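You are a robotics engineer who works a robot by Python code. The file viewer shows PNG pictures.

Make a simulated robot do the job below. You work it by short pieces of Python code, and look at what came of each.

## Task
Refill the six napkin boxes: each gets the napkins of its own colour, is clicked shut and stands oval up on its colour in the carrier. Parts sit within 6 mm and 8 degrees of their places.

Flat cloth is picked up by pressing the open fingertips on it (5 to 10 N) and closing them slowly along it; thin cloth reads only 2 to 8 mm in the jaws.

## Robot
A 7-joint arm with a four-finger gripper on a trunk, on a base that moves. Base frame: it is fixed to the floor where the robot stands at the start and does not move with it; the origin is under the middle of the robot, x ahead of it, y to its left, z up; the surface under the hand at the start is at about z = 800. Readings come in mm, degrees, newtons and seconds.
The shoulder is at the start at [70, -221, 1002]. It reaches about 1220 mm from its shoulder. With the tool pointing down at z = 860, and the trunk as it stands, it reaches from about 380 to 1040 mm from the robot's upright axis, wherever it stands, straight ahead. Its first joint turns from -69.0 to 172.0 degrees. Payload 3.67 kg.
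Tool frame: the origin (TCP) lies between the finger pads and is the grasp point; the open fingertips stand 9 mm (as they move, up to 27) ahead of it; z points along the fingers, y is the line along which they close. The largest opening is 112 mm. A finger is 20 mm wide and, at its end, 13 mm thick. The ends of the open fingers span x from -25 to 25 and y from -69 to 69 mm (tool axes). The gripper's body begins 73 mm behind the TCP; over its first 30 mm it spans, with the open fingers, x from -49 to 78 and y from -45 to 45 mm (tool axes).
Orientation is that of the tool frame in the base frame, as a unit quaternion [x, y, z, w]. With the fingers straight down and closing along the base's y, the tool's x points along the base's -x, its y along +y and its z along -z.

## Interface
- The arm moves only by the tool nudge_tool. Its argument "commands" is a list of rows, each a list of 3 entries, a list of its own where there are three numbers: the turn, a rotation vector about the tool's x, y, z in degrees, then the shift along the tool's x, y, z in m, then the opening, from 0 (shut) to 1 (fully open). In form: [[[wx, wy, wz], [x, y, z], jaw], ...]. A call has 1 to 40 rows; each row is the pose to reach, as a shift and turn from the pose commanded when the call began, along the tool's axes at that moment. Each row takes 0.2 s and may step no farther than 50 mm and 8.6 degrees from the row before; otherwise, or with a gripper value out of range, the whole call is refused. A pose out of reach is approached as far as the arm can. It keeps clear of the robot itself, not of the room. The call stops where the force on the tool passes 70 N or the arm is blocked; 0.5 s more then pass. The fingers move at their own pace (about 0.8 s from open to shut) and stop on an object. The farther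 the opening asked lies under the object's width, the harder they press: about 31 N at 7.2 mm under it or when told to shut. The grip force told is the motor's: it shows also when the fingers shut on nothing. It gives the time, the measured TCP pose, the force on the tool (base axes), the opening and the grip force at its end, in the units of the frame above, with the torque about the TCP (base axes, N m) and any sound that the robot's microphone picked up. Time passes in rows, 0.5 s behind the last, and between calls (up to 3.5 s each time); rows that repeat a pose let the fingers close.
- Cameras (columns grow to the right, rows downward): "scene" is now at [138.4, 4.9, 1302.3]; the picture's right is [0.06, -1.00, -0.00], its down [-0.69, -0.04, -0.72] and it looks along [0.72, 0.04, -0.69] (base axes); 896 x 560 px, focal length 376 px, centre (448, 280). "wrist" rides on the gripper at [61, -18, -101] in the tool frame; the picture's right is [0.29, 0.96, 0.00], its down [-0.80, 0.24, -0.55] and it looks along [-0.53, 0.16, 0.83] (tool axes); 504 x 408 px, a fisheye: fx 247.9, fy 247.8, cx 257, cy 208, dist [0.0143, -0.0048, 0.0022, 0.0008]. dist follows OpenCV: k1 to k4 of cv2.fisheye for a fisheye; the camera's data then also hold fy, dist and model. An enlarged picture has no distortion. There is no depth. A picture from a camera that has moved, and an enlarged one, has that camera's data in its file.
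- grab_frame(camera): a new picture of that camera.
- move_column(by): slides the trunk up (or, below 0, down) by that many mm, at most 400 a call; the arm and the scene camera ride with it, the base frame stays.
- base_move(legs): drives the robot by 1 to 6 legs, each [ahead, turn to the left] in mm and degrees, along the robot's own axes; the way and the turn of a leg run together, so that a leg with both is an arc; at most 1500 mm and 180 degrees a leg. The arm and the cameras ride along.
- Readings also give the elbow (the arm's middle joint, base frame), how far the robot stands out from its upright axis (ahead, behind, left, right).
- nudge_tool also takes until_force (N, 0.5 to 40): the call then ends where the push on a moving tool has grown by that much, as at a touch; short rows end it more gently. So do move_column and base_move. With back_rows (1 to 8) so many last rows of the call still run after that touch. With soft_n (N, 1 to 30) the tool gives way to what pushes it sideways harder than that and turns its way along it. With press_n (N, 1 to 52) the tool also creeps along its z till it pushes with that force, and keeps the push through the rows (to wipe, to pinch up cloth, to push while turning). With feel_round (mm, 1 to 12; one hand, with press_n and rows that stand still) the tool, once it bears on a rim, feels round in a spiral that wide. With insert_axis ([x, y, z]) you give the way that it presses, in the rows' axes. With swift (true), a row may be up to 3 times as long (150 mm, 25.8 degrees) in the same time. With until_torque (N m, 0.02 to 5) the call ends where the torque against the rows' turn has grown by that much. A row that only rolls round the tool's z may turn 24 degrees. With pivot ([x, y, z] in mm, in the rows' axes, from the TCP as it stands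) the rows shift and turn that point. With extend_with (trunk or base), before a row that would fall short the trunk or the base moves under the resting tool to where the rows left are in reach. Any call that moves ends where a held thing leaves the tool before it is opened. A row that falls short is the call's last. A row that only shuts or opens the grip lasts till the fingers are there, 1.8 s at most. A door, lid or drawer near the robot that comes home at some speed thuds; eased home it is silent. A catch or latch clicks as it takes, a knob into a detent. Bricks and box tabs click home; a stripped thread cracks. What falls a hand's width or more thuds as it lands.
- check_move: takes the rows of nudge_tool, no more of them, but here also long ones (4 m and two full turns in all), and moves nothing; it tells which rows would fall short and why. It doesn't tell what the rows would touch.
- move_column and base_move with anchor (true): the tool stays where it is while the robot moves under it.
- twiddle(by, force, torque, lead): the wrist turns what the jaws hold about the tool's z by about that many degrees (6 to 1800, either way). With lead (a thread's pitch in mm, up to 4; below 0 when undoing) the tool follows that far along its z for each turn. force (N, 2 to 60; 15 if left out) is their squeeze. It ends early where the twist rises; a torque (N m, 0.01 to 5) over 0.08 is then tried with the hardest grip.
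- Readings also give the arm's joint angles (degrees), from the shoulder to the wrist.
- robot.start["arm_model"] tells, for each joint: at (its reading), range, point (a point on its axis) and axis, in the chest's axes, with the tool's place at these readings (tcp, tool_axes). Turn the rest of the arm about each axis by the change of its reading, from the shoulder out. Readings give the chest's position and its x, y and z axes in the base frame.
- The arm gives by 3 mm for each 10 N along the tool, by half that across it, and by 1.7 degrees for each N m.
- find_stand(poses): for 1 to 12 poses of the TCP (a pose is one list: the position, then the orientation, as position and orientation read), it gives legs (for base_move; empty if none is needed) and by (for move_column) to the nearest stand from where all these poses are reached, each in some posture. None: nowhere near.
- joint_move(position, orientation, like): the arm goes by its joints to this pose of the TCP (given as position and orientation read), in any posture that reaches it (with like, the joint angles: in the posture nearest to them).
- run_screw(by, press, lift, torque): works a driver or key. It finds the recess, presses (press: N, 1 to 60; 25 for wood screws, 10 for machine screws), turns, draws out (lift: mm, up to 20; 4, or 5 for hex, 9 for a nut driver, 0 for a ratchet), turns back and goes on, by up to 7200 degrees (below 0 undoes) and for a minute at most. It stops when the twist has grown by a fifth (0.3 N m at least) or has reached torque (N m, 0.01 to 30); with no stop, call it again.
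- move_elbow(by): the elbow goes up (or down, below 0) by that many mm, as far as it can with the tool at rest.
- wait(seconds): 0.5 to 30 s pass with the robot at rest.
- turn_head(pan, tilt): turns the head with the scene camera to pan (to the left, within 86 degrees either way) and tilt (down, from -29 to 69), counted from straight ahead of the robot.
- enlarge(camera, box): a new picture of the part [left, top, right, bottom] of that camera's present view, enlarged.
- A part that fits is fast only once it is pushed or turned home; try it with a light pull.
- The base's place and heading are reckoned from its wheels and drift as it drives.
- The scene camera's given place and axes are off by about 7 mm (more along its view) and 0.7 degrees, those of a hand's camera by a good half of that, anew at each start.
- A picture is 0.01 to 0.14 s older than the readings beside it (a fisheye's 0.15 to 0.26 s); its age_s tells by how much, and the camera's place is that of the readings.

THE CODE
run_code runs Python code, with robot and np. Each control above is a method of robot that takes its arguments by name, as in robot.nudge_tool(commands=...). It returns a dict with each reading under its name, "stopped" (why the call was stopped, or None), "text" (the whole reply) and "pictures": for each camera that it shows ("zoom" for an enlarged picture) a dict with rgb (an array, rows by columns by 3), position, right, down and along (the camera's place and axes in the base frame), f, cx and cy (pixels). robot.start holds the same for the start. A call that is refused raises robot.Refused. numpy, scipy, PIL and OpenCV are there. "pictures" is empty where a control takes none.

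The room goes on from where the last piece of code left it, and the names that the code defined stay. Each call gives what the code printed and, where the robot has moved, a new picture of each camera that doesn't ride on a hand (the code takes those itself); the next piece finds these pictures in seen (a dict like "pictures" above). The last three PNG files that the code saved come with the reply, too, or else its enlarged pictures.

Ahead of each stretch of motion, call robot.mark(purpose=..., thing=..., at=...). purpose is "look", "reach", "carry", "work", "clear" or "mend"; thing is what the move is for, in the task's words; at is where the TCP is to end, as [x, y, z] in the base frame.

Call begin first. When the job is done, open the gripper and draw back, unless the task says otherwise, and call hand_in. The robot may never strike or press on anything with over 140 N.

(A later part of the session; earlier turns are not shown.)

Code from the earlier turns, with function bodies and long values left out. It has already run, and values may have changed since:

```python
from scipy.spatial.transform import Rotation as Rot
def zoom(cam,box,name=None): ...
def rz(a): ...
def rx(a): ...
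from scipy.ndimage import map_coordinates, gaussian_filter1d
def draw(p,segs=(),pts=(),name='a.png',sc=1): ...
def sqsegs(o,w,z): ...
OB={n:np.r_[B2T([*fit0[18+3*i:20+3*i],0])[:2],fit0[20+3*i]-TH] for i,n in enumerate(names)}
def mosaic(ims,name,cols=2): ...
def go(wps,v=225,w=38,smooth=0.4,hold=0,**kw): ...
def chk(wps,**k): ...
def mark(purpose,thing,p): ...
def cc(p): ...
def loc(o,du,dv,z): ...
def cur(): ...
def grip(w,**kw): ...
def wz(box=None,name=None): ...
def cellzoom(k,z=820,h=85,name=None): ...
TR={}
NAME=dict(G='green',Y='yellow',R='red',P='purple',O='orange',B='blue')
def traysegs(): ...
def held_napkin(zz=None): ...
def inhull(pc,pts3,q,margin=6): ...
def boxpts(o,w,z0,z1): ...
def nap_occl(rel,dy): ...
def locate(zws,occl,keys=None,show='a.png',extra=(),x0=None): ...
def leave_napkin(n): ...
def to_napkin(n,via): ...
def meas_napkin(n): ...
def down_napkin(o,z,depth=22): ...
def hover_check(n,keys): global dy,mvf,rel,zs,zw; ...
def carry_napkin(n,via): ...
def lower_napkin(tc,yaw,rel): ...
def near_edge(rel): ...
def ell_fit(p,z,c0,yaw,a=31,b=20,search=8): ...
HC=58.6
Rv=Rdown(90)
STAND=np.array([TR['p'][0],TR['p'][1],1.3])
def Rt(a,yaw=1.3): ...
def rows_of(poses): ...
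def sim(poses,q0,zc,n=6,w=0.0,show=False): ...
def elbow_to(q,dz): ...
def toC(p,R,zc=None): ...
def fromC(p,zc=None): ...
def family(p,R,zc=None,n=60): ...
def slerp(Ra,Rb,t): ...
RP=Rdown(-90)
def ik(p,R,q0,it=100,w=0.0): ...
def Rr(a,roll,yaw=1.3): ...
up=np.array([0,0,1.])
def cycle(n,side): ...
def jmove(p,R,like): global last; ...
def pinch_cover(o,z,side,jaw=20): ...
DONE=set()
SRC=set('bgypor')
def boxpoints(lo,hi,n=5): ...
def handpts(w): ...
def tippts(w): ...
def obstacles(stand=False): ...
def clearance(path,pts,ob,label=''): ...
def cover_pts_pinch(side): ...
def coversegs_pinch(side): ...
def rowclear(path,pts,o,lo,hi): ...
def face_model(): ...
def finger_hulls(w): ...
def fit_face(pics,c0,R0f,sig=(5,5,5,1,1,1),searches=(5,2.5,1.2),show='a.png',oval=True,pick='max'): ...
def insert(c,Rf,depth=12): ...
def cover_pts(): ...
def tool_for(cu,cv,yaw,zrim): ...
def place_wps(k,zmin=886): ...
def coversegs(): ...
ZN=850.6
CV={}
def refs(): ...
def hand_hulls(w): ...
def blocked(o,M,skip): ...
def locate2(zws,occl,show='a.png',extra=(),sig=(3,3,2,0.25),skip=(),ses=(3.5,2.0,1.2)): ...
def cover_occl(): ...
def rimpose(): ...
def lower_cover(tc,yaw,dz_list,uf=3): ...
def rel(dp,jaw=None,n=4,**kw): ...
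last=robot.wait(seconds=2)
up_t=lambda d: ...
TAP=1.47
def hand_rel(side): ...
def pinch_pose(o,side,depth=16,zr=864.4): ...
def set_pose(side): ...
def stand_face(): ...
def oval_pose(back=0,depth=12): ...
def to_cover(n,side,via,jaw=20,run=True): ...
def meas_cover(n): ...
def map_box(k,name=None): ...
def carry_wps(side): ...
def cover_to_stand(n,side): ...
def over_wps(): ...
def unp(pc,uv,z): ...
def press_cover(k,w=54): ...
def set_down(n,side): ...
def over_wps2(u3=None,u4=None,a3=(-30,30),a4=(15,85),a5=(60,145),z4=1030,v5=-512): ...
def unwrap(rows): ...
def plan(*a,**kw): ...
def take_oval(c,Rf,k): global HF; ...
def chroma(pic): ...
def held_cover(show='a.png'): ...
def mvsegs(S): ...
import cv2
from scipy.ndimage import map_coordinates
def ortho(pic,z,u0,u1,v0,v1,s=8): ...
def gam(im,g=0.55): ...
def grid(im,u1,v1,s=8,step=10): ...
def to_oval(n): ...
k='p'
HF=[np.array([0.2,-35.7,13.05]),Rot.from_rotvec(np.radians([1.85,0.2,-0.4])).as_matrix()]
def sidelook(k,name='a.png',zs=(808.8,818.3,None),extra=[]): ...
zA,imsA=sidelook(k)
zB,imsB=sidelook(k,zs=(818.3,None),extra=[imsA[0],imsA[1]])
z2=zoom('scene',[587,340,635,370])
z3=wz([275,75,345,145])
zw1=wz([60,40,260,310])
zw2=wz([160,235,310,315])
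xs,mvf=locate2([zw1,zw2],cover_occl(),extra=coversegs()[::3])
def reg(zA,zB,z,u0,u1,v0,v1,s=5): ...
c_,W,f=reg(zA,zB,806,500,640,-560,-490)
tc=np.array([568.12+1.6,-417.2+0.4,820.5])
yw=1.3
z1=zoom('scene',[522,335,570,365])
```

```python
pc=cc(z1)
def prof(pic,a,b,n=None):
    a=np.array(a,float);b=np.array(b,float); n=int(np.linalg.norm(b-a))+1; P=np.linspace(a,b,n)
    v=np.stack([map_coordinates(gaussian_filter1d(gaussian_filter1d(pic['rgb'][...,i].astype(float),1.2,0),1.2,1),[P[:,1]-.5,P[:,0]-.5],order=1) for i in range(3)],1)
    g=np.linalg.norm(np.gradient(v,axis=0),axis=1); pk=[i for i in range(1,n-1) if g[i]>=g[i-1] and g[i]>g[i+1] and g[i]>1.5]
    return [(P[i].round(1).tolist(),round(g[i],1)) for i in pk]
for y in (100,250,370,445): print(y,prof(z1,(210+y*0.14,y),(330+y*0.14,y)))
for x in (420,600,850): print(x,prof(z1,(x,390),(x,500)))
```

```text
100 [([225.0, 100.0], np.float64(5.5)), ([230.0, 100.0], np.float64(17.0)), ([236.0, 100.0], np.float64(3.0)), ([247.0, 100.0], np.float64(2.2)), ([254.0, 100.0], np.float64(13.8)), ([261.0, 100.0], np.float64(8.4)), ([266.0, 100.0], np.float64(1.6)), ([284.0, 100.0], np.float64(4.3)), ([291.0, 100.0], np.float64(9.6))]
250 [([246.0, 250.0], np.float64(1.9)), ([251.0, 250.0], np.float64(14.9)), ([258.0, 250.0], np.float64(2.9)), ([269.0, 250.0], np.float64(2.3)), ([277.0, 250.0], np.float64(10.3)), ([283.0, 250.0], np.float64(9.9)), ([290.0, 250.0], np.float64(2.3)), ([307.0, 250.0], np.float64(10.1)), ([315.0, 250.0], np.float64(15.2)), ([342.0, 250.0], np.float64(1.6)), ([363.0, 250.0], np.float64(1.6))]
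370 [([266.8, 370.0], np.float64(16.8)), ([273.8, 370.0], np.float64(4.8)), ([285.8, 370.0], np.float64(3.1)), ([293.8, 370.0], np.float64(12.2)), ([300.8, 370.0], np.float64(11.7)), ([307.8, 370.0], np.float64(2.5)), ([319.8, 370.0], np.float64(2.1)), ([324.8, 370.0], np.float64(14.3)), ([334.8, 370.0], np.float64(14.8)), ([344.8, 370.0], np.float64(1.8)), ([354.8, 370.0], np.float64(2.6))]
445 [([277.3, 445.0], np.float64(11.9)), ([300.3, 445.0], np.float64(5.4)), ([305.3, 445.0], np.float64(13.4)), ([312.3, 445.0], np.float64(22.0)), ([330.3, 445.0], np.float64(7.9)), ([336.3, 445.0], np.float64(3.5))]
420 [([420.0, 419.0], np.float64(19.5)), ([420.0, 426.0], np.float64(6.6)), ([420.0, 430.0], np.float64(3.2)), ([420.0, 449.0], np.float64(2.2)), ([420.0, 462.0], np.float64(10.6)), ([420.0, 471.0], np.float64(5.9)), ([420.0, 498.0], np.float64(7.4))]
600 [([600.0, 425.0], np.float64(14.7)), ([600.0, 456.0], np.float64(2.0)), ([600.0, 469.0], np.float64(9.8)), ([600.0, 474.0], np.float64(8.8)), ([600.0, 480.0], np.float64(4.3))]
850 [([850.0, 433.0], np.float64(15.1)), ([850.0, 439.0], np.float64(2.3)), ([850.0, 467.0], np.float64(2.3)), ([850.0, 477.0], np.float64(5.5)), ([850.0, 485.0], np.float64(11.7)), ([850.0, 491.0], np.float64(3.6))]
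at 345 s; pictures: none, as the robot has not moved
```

```python
def cen_from(P,side,half,yaw=1.35,c0=None):
    """centre coordinate along v (side L/R) or u (side N) from a point on that edge"""
    q=(P[:2]-c0[:2])@rz(yaw)[:2,:2]
    return {'L':q[1]-half,'R':q[1]+half,'N':q[0]+half}[side]
c0=TR['p']
for nm,uv,z,sd,h in [('flange',(300.8,370),808.8,'L',59.55),('flange',(283,250),808.8,'L',59.55),('flange',(261,100),808.8,'L',59.55),('foot',(324.8,370),808.8,'L',57.45),('foot',(307,250),808.8,'L',57.45),('foot',(284,100),808.8,'L',57.45),
   ('cover',(334.8,370),820.5,'L',60.1),('cover',(315,250),820.5,'L',60.1),('cover',(291,100),820.5,'L',60.1),
   ('foot',(420,462),808.8,'N',57.45),('foot',(600,469),808.8,'N',57.45),('foot',(850,477),808.8,'N',57.45),('cover',(420,419),820.5,'N',60.1),('cover',(600,425),820.5,'N',60.1),('cover',(850,433),820.5,'N',60.1)]:
    print(nm,sd,round(cen_from(unp(pc,uv,z),sd,h,c0=c0),2))
```

```text
flange L 0.51
flange L 0.51
flange L 0.48
foot L 0.24
foot L 0.2
foot L 0.22
cover L -0.43
cover L -0.29
cover L -0.19
foot N 1.35
foot N 1.34
foot N 1.54
cover N 0.78
cover N 0.88
cover N 1.07
at 345 s; pictures: none, as the robot has not moved
```

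```python
def retry(du,dv,down,dyaw=0):
    p,R=cur(); d=np.array([du,dv,0.])
    go([(p+d*0.35+up*1.4,None,None,8),(p+d+up*1.2,None,None,6),(p+d-up*down,None,None,10)],smooth=0.2,until_force=6); print(rimpose())
retry(-1.2,0.5,10.5)
z1=zoom('scene',[522,335,570,365]); z1['rgb']=gam(z1['rgb'],0.7); draw(cc(z1),coversegs()+sqsegs(TR[k],114.9,820.5),name='b.png')
```

```text
t 346.7 T [ 534.65 -417.3   881.7 ] x [ 0.02 -1.   -0.  ] z [-0.03  0.   -1.  ] F [-0.04 -0.09  0.5 ] Tq [-0.04 -0.    0.01] w 46.1 gf 27.6 stop None q [152.  35.  32. 134. -56. -54. -30.]
   >> joints allow a turn about the tool's z of: [230.0, -150.0]
(array([ 569.78, -417.13,  808.62]), np.float64(1.6505169217698985), array([-0., -0., -1.]))
at 347 s; pictures: scene, b.png
```

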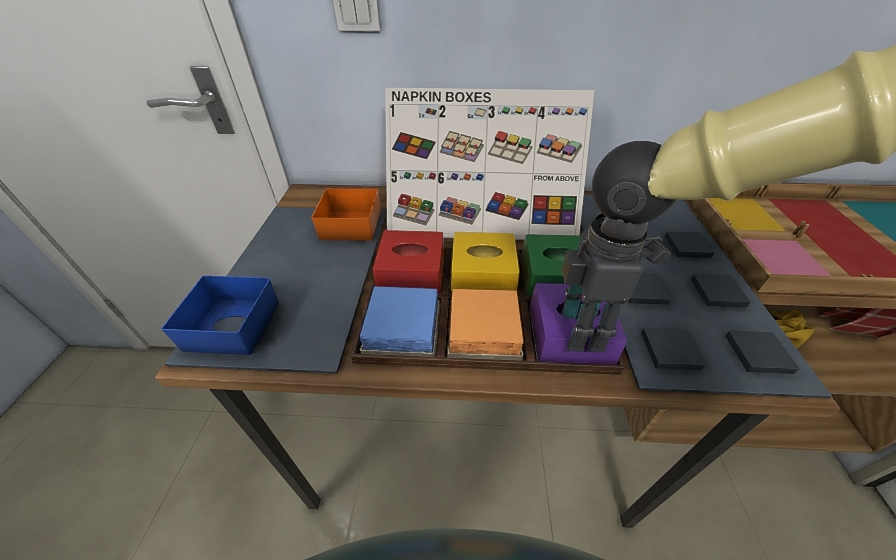

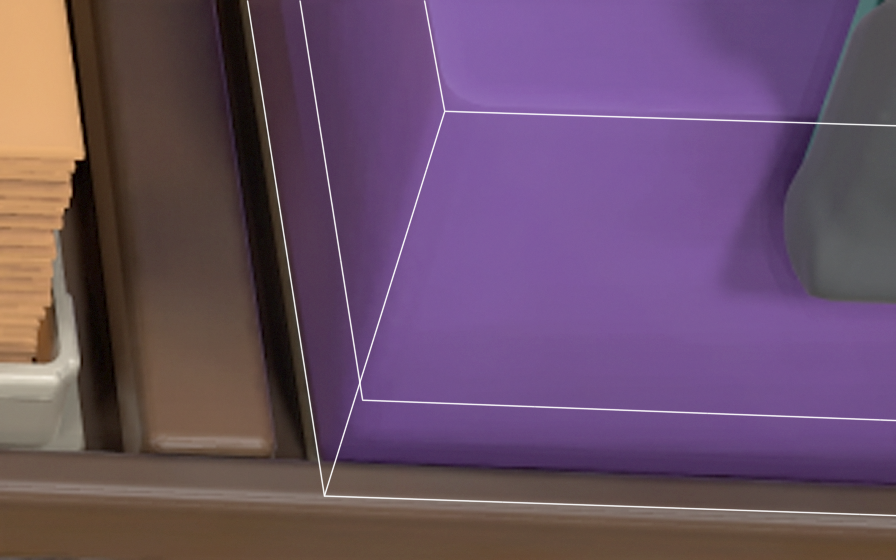

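```python
ok=press_cover('p'); print(ok)
if ok:
    DONE.add('p'); CV['p']=np.array([569.6,-416.7,1.4])
    n='o'; side=-1
    p,R=cur(); pp,Rp=pinch_pose(OB[n],side); print(pp)
    via=[((700,-150,965),rx(18)@RP,30)]
    wps=[(p+up*22,None,None,70),(np.r_[p[:2],935],None,None,160)]+via+[(pp+[0,-18,62],Rp,20)]
    rows,path=plan(wps); ob=obstacles()
    clearance(path[2:],tippts(30),ob,'tips'); clearance(path,handpts(30),ob,'hand'); chk(wps+[(pp,None,None)])
```

```text
t 347.2 T [ 534.8  -417.69  881.5 ] x [ 0.02 -1.   -0.  ] z [-0.03  0.   -1.  ] F [ 0.42 -0.29 -1.  ] Tq [ 0.02  0.   -0.02] w 56.7 gf 0.2 stop None q [152.  35.  32. 134. -56. -54. -30.]
   >> mean force: [-0.13, -0.09, -0.22]
   >> joints allow a turn about the tool's z of: [230.0, -150.0]
t 348.6 T [ 568.86 -416.36  896.7 ] x [ 0.03 -1.   -0.01] z [-0.    0.01 -1.  ] F [-0.47 -0.34  0.  ] Tq [ 0.01 -0.01  0.01] w 54.0 gf 0.1 stop None q [151.  34.  33. 130. -55. -55. -32.]
   >> joints allow a turn about the tool's z of: [230.0, -150.0]
t 351.1 T [ 571.44 -416.18  894.2 ] x [ 0.03 -1.    0.  ] z [ 0.  0. -1.] F [ 0.76 -2.51  8.  ] Tq [-0.03 -0.09 -0.02] w 53.3 gf 0.0 stop stopped in row 9: the force on the tool changed by as much as was asked; the commanded pose now lies on the row's line, as far along as the tool got q [151.  34.  33. 130. -55. -54. -32.]
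   >> joints allow a turn about the tool's z of: [230.0, -150.0]
   >> heard: snap
   >> stopped in row 9: the force on the tool changed by as much as was asked; the commanded pose now lies on the row's line, as far along as the tool got
True
[798.54  11.36 869.78]
tips 13 [(31, 0, 'cell p'), (31, 12, 'cover o'), (42, 10, 'cell r'), (49, 2, 'cell g')]
hand 15 [(46, 0, 'cell p'), (51, 14, 'sheet'), (61, 0, 'cell g'), (66, 14, 'cover o')]
17 rows; every row is in reach
at 351 s; pictures: scene
```

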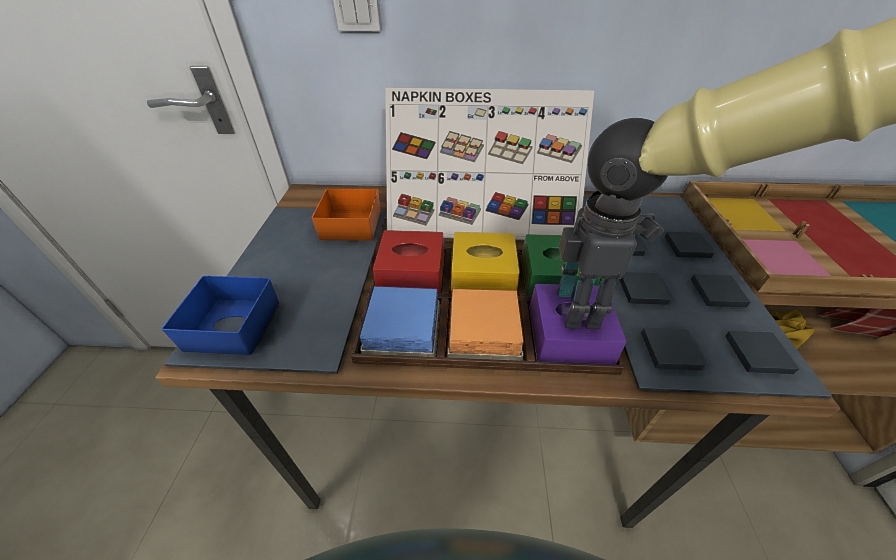

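```python
to_cover('o',-1,via)
o,z=meas_cover('o'); map_box('p','b.png')
ZS=867.2; DZ=ZS-ZN; print(STAND); STAND=np.array([CV['p'][0],CV['p'][1]-2.5,CV['p'][2]])
def set_pose(side):
    t,Rh=hand_rel(side); Rc=rz(STAND[2])@rx(-90+TAP); return loc(STAND,0,HC/2+1,ZS+60.1+1.5)+Rc@t,Rc@Rh
def stand_face(): return loc(STAND,0,-HC/2+1,ZS+58.6),rz(STAND[2])@rx(90+TAP)@Rv
_obst0=obstacles
def obstacles(stand=False):
    ob=_obst0(False)
    if stand: ob['standing']=(STAND,np.array([-60.2,-HC/2,ZS]),np.array([60.2,HC/2+5,ZS+120.4]))
    return ob
def over_wps():
    p,R=cur(); po,Ro=oval_pose(); pre=oval_pose(24)[0]+up*2
    return [(p-22*R[:,2],None,20,70),(p-57*R[:,2]+up*7,None,20,130),(np.array([p[0]*0.6+po[0]*0.4,-348,1014+DZ]),Rr(-30,30),30),(np.array([po[0]-10,-440,1030+DZ]),Rr(15,85),50),(np.array([po[0],-512,985+DZ]),Rr(60,145),60),(pre+[0,-14,14],Rr(86,176),60),(pre,Ro,60,80)]
def carry_wps(side):
    p,R=cur(); ps_,Rs=set_pose(side); a=p+up*88; b=ps_+up*50
    return [(p+up*15,None,None,70),(a,None,None,170),((a*0.6+b*0.4)*[1,1,0]+up*1000,slerp(R,Rs,0.4),None),(b+[0,25,8],slerp(R,Rs,0.93),None),(ps_+up*32,Rs,None,120),(ps_+up*7,None,None,70)]
pp,Rp=pinch_pose(o,-1,zr=z); ob=obstacles(); ob.pop('cover o')
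clearance([(pp,Rp)],handpts(20),ob,'hand'); clearance([(pp,Rp)],tippts(20),ob,'tips')
```

```text
tips 13 [(31, 0, 'cell p'), (31, 12, 'cover o'), (42, 10, 'cell r'), (49, 2, 'cell g')]
hand 15 [(46, 0, 'cell p'), (51, 14, 'sheet'), (61, 0, 'cell g'), (66, 14, 'cover o')]
t 354.9 T [799.98  -7.19 929.7 ] x [ 0.06 -0.84 -0.54] z [-0.01  0.54 -0.84] F [0.1  0.72 0.1 ] Tq [ 0.04 -0.01  0.02] w 20.7 gf 0.0 stop None q [119.   9.  61.  84. -36. -45. -43.]
   >> joints allow a turn about the tool's z of: [210.0, -140.0]
o [858.53  32.7    2.71] 862.5 0.3 model [856.86  28.39   3.07]
box p [ 569.23 -416.12    1.67] off cell [-1.21 -0.71  0.53] 0.3
[ 569.75 -416.88    1.3 ]
hand 1 [(17, 0, 'sheet'), (18, 0, 'cell r'), (60, 0, 'table'), (95, 0, 'cell y')]
tips 1 [(25, 0, 'table'), (60, 0, 'cell r'), (168, 0, 'cover b'), (174, 0, 'cell b')]
at 355 s; pictures: scene, a.png, b.png
```

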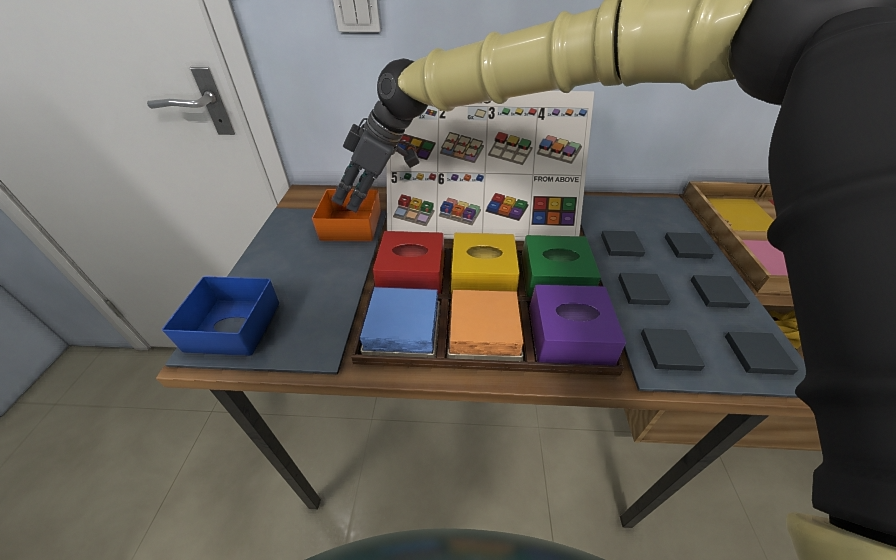

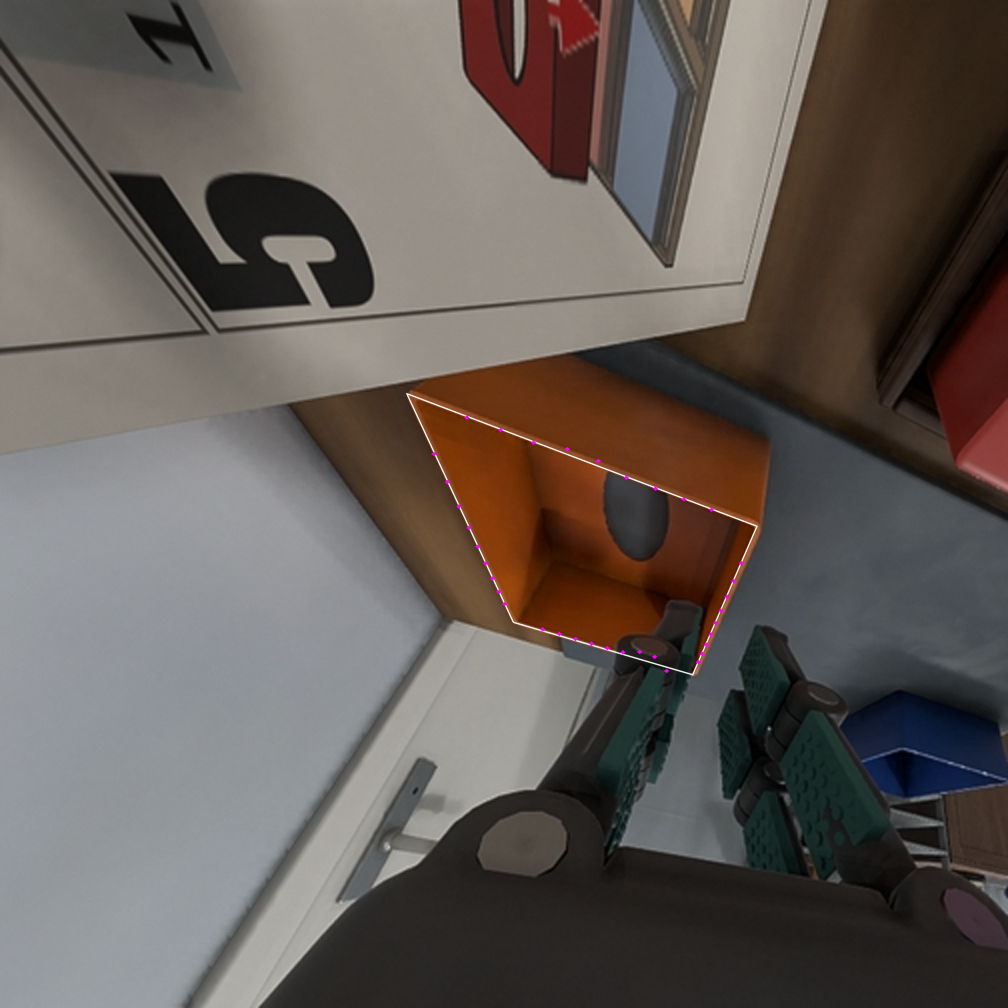

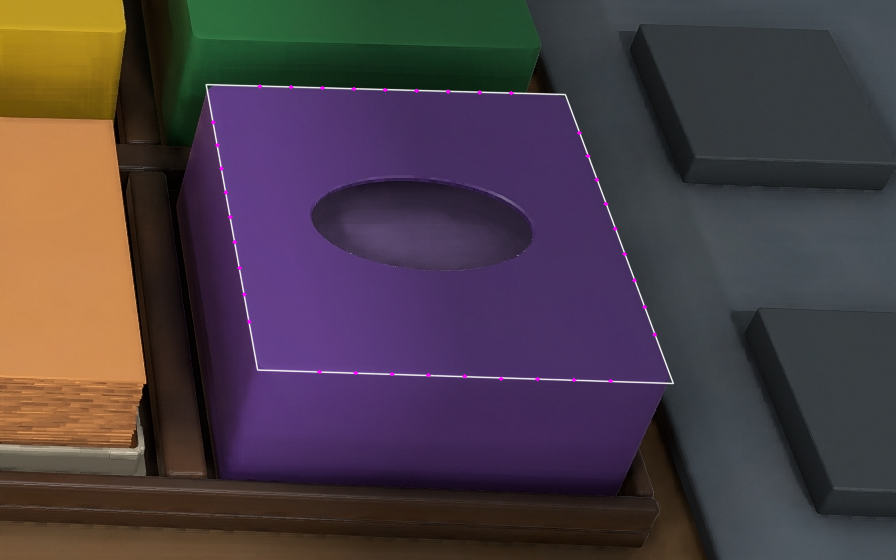

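```python
pinch_cover(np.array([857.7,30.7,2.9]),863.3,-1)
SRC.discard('o'); wps=carry_wps(-1); rows,path=plan(wps)
clearance(path[3:],cover_pts_pinch(-1),obstacles(),'cover'); clearance(path,cover_pts_pinch(-1),{},'cover/sheet'); clearance(path,handpts(2),obstacles(),'hand'); chk(wps)
zw=wz([100,60,400,300]); draw(cc(zw),coversegs_pinch(-1),name='a.png',sc=1.5)
```

```text
t 356.6 T [798.55  14.59 867.6 ] x [ 0.06 -0.84 -0.54] z [-0.01  0.54 -0.84] F [0.43 0.25 0.3 ] Tq [ 0.03 -0.01 -0.01] w 20.7 gf 0.1 stop None q [116.   6.  59.  83. -36. -40. -43.]
   >> joints allow a turn about the tool's z of: [210.0, -140.0]
t 357.4 T [796.75  13.96 868.4 ] x [ 0.06 -0.84 -0.54] z [-0.01  0.54 -0.84] F [-0.13  0.71  0.6 ] Tq [-0.01 -0.06  0.04] w 2.0 gf 27.1 stop None q [116.   6.  59.  84. -36. -40. -43.]
   >> mean force: [-0.05, 0.26, -0.06]
   >> joints allow a turn about the tool's z of: [210.0, -140.0]
cover 17 [(-19, 1, 'sheet'), (7, 16, 'cell p'), (21, 16, 'cell g'), (31, 4, 'cell r')]
cover/sheet 20 [(-19, 4, 'sheet')]
hand 20 [(21, 0, 'sheet'), (22, 0, 'cell r'), (64, 0, 'table'), (70, 19, 'cell p')]
20 rows; every row is in reach
at 357 s; pictures: scene, a.png
```

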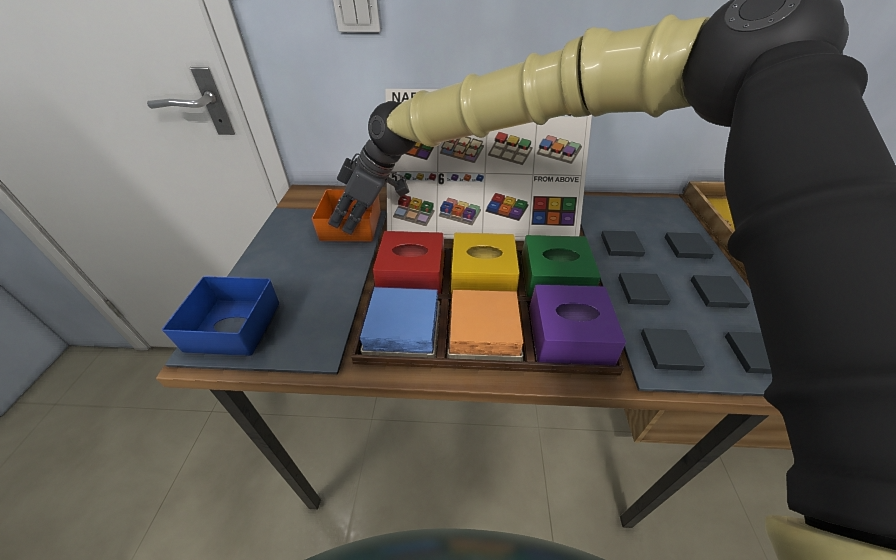

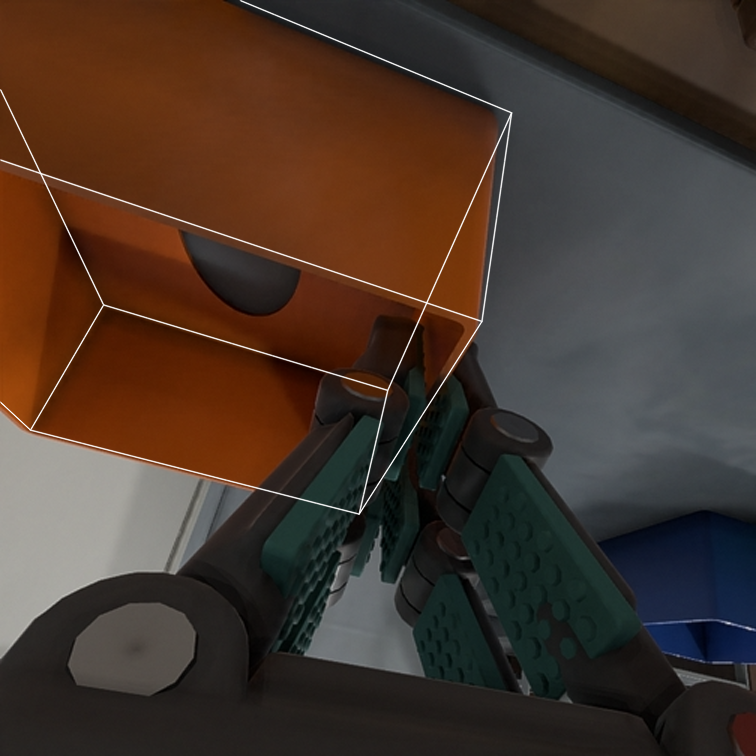

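```python
def carry_wps(side,back=0):
    p,R=cur(); ps_,Rs=set_pose(side); a=p+[-back,0,90]; b=ps_+up*50
    return [(p+up*15,None,None,70),(a,None,None,170),((a*0.6+b*0.4)*[1,1,0]+up*1000,slerp(R,Rs,0.4),None),(b+[0,25,8],slerp(R,Rs,0.93),None),(ps_+up*32,Rs,None,120),(ps_+up*7,None,None,70)]
wps=carry_wps(-1,105); rows,path=plan(wps)
clearance(path[3:],cover_pts_pinch(-1),obstacles(),'cover'); clearance(path,cover_pts_pinch(-1),{},'cover/sheet'); clearance(path,handpts(2),obstacles(),'hand'); chk(wps)
```

```text
cover 18 [(7, 17, 'cell p'), (21, 17, 'cell g'), (33, 6, 'cell r'), (35, 9, 'cell y')]
cover/sheet 21 [(76, 6, 'sheet')]
hand 21 [(21, 0, 'sheet'), (22, 0, 'cell r'), (65, 0, 'table'), (70, 20, 'cell p')]
21 rows; every row is in reach
at 357 s; pictures: scene
```

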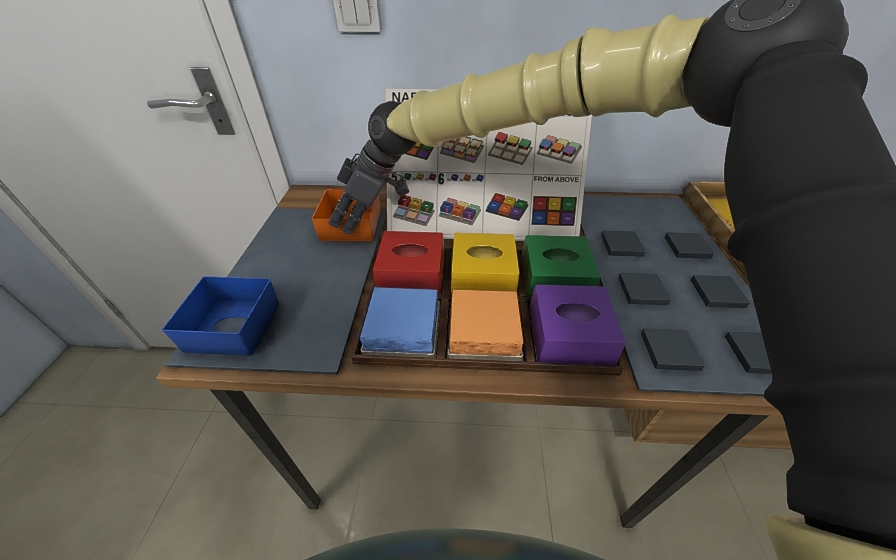

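```python
mark('carry','orange box cover, onto its side for turning over',set_pose(-1)[0]); go(wps)
zs=zoom('scene',[480,205,720,365]); draw(cc(zs),coversegs_pinch(-1),name='a.png')
```

```text
t 362.0 T [ 510.   -386.19  947.1 ] x [ 0.03 -0.57  0.82] z [ 0.04 -0.82 -0.57] F [-0.38 -0.38 -0.1 ] Tq [0.04 0.02 0.  ] w 2.0 gf 26.5 stop None q [155.  -2.  38. 130. -54. -83. -17.]
   >> joints allow a turn about the tool's z of: [60.0, -170.0]
at 362 s; pictures: scene, a.png
```

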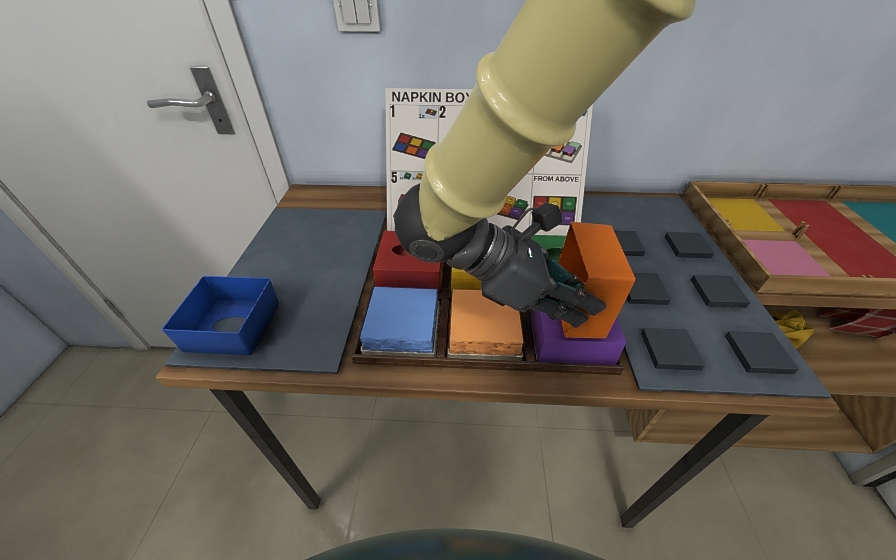

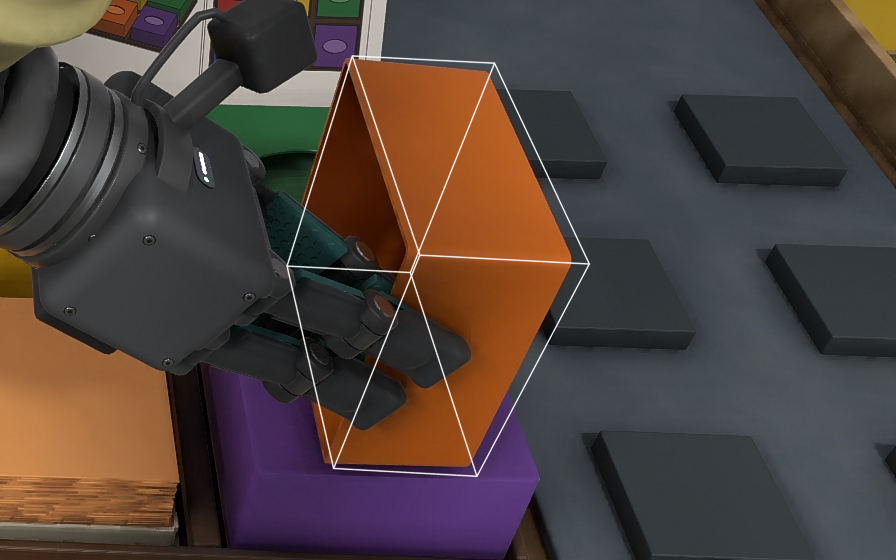

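```python
def set_down(n,side):
    ps_,Rs=set_pose(side)
    go([(ps_-up*5,Rs,None)],v=15,smooth=0.2,until_force=3)
    if not last['stopped']: print('no touch'); return False
    mark('clear',NAME[n.upper()]+' box cover, let go on its side',cur()[0]); grip(20)
    zs=zoom('scene',[480,200,720,360]); draw(cc(zs),coversegs_pinch(side),name='a.png')
    wps=over_wps(); rows,path=plan(wps); ob=obstacles(True)
    clearance(path[4:],tippts(30),ob,'tips'); clearance(path,handpts(40),ob,'hand'); chk(wps); return True
set_down('o',-1)
```

```text
t 363.6 T [ 509.22 -385.74  938.5 ] x [ 0.03 -0.56  0.82] z [ 0.05 -0.82 -0.56] F [ 0.43 -0.51  2.  ] Tq [ 0.03  0.01 -0.07] w 2.0 gf 26.8 stop stopped in row 5: the force on the tool changed by as much as was asked; the commanded pose now lies on the row's line, as far along as the tool got q [154.  -3.  38. 130. -55. -82. -16.]
   >> joints allow a turn about the tool's z of: [60.0, -170.0]
   >> stopped in row 5: the force on the tool changed by as much as was asked; the commanded pose now lies on the row's line, as far along as the tool got
t 364.2 T [ 509.31 -385.78  938.3 ] x [ 0.03 -0.56  0.82] z [ 0.05 -0.82 -0.56] F [ 0.48 -0.65  0.5 ] Tq [-0.03 -0.02 -0.03] w 20.3 gf 0.1 stop None q [154.  -2.  38. 130. -55. -82. -16.]
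   >> mean force: [0.04, -0.07, 0.49]
   >> joints allow a turn about the tool's z of: [60.0, -170.0]
tips 32 [(8, 0, 'standing'), (35, 31, 'cell p'), (39, 31, 'cell g'), (87, 31, 'pedestals')]
hand 36 [(1, 0, 'standing'), (40, 35, 'cell p'), (43, 35, 'cell g'), (44, 35, 'pedestals')]
36 rows; every row is in reach
at 364 s; pictures: scene, a.png
```

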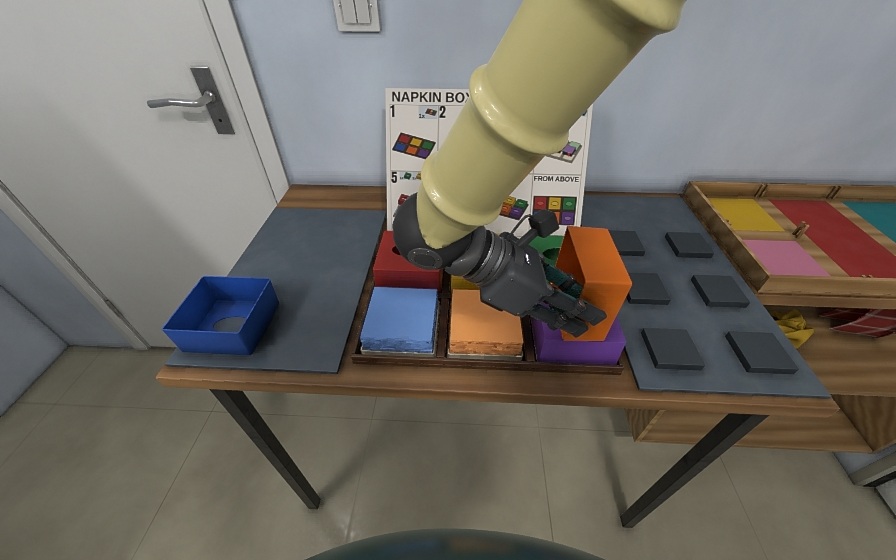

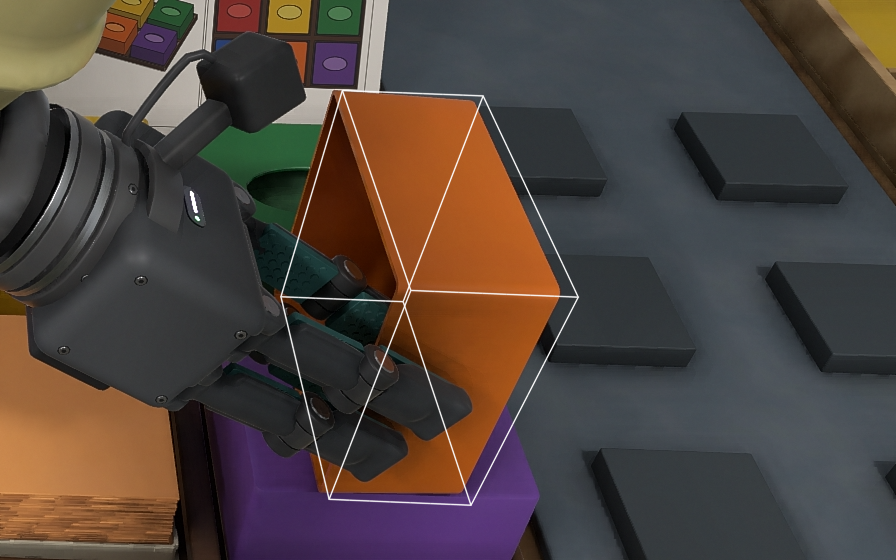

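```python
def to_oval(n):
    mark('reach',NAME[n.upper()]+' box cover, by its oval',oval_pose()[0]); go(over_wps())
    zw=wz([105,30,335,270]); c0,Rf0=stand_face(); return fit_face([zw],c0+Rf0@[1,0,5],Rf0,sig=(8,8,8,4,4,2))
c,Rf=to_oval('o')
```

```text
t 371.8 T [ 604.23 -483.98  927.8 ] x [ 0.   -0.02  1.  ] z [0.   1.   0.02] F [-0.34 -0.29  0.1 ] Tq [-0.02 -0.02  0.  ] w 60.1 gf 0.1 stop None q [137.  71.  24. 120.  23. -54.  58.]
   >> joints allow a turn about the tool's z of: [160.0, -250.0]
face shift [ 1.05 -0.58  1.28 -0.12 -0.02  0.09] n 68 med 0.14
at 372 s; pictures: scene, a.png
```

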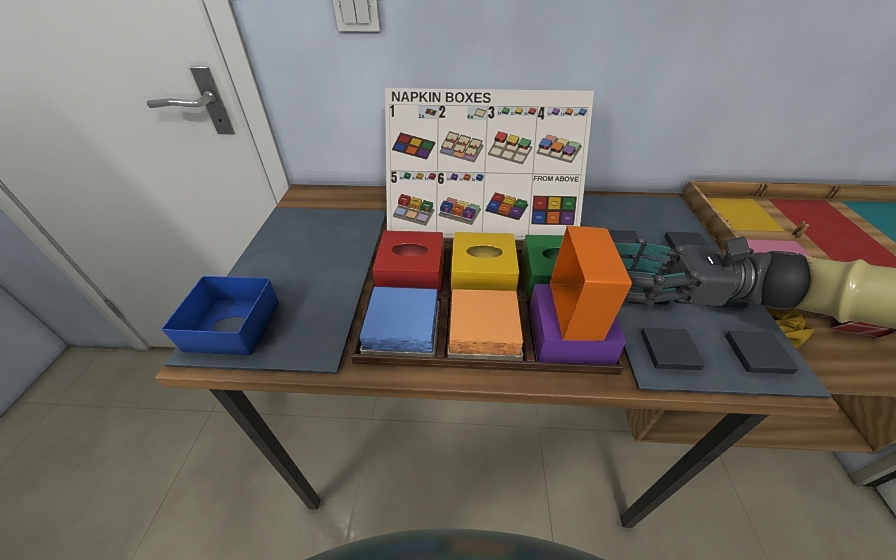

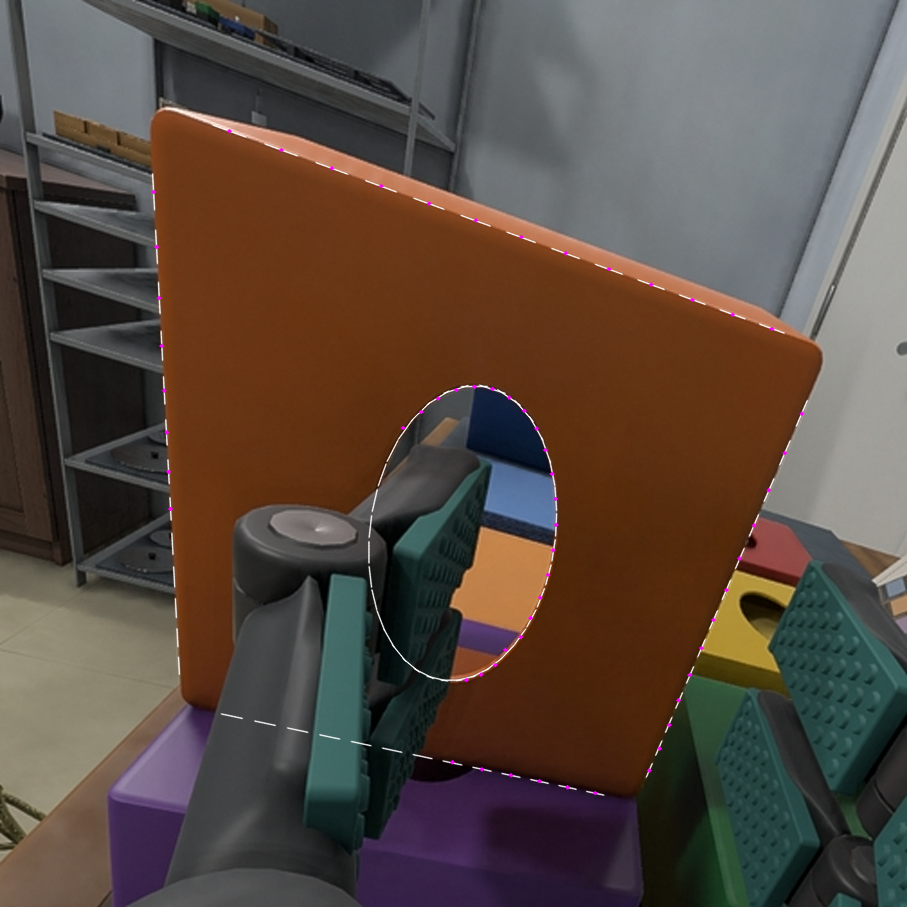

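```python
_pw0=place_wps
def place_wps(k,zmin=894): return _pw0(k,zmin)
k='o'; take_oval(c,Rf,k)
p,R=cur(); zw=wz([95,0,345,270]); c_,Rf_=fit_face([zw],p+R@HF[0],R@HF[1],sig=(8,8,8,4,4,3),searches=(2.5,1.2,0.7),show=None)
print(R.T@(c_-p),np.degrees(Rot.from_matrix(R.T@Rf_).as_rotvec()))
```

```text
t 373.6 T [ 604.89 -453.62  926.9 ] x [-0.   -0.02  1.  ] z [0.   1.   0.02] F [ 0.29 -0.34 -0.1 ] Tq [-0.03  0.    0.04] w 58.1 gf 0.0 stop None q [134.  68.  27. 122.  27. -51.  56.]
   >> joints allow a turn about the tool's z of: [150.0, -250.0]
t 374.5 T [ 605.11 -453.61  927.4 ] x [-0.   -0.02  1.  ] z [-0.    1.    0.02] F [-0.57 -0.3   0.9 ] Tq [ 0.04 -0.07 -0.03] w 46.1 gf 28.7 stop None q [134.  68.  27. 122.  27. -51.  55.]
   >> mean force: [-0.01, 0.07, 0.09]
   >> joints allow a turn about the tool's z of: [150.0, -250.0]
face shift [-0.58 -0.35 -1.44  0.81  0.51  0.29] n 58 med 0.27
in hand [ -0.58 -35.82  11.76] [2.28 0.5  0.3 ]
cover 30 [(8, 29, 'cell o'), (20, 29, 'cell y'), (22, 29, 'cell p'), (23, 29, 'cell b')]
hand 32 [(38, 0, 'cell g'), (38, 0, 'cell p'), (47, 0, 'pedestals'), (63, 0, 'table')]
tips 32 [(38, 0, 'cell p'), (39, 0, 'cell g'), (50, 31, 'cell o'), (77, 31, 'cell b')]
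32 rows; every row is in reach
face shift [ 0.   -0.09  0.29 -0.2  -0.27  0.09] n 58 med 0.12
[ -0.57 -35.92  12.05] [2.08 0.23 0.39]
at 375 s; pictures: scene, a.png
```

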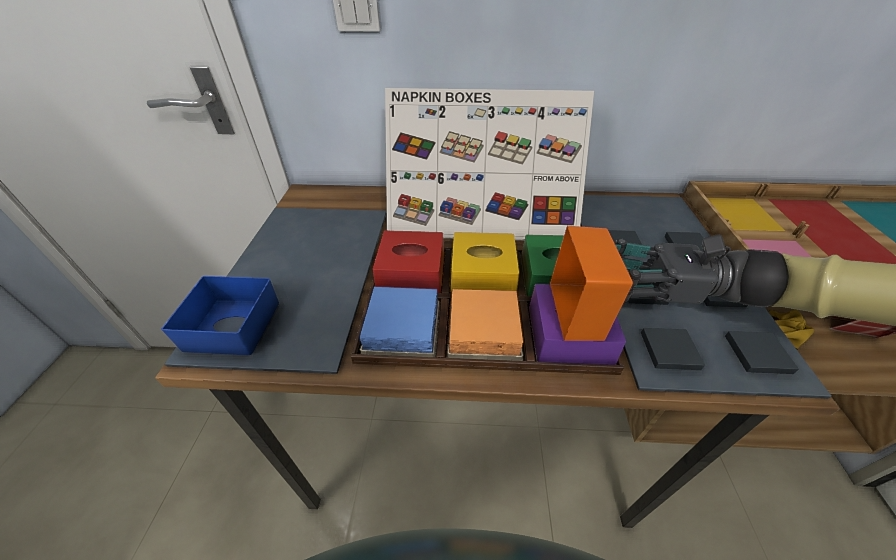

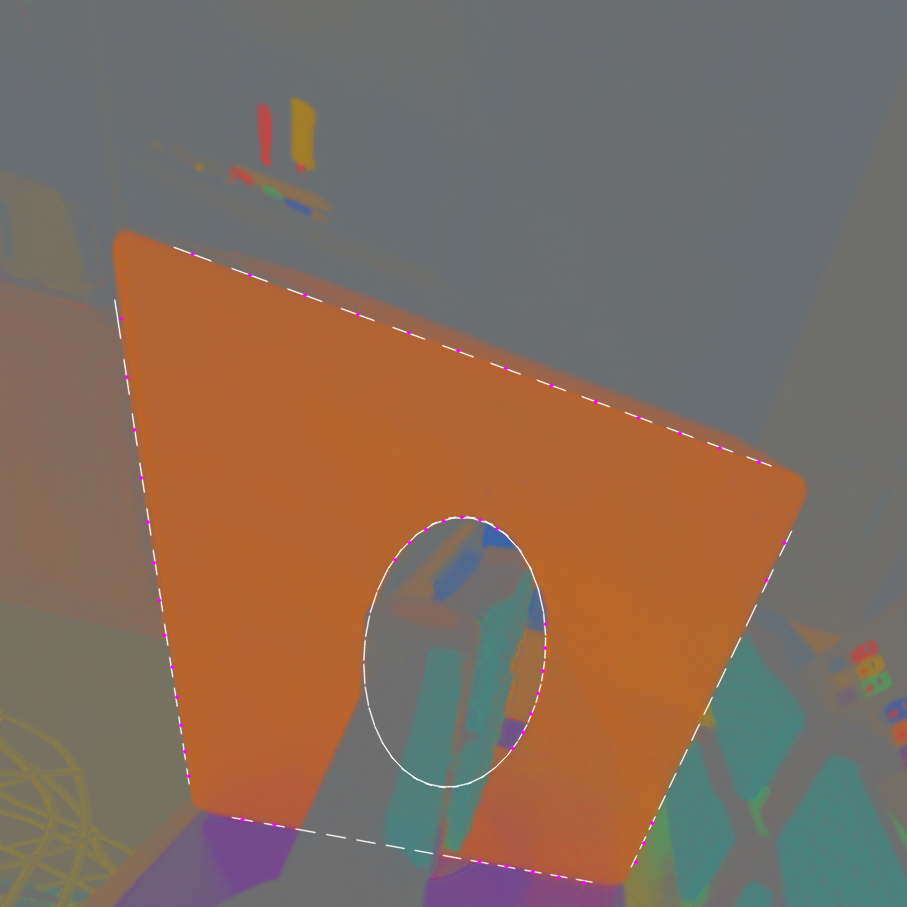

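```python
HF=[R.T@(c_-p),R.T@Rf_]
zL0=zoom('scene',[436,335,484,365]); zR0=zoom('scene',[490,337,538,367])
mosaic([draw(cc(q),sqsegs(TR[k],114.9,820.5),name=None) for q in (zL0,zR0)],'a.png',2)
mark('carry','orange box cover, oval up over the orange napkins',tool_for(*TR[k],820.5)[0]); go(place_wps(k))
zA,imsA=sidelook(k,'b.png')
zs=cellzoom(k,850,95); draw(cc(zs),coversegs()+sqsegs(TR[k],114.9,820.5),name='c.png')
zw1=wz([60,40,260,310]); zw2=wz([170,0,400,170]); zw3=wz([160,235,310,315]); xs,mvf=locate2([zw1,zw2,zw3],cover_occl(),show=None); print(rimpose()[0]-mvf([*TR[k][:2],820.5]))
```

```text
t 381.2 T [ 532.88 -276.41  931.2 ] x [ 0.03 -1.   -0.01] z [-0.04  0.01 -1.  ] F [ 1.06 -0.57  0.  ] Tq [-0.01  0.01  0.04] w 46.1 gf 28.9 stop None q [145.  25.  50. 128. -49. -58. -20.]
   >> joints allow a turn about the tool's z of: [250.0, -170.0]
rim (array([ 568.53, -274.36,  858.77]), np.float64(1.2696963829401529), array([-0.,  0., -1.]))
shift [-0.53 -1.48 -0.92  0.04] n 95 med 0.31 {'rNmax': (6, -1.5), 'rRmax': (12, 0.3), 'rFmax': (12, 0.0), 'yRmax': (2, -0.6), 'yLmax': (12, -0.3), 'bNinner': (7, 1.4), 'pLmax': (13, 0.1), 'pNmax': (6, -1.3), 'bLinner': (5, 2.3)}
[ 1.07  1.67 39.19]
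at 381 s; pictures: scene, a.png, b.png, c.png
```

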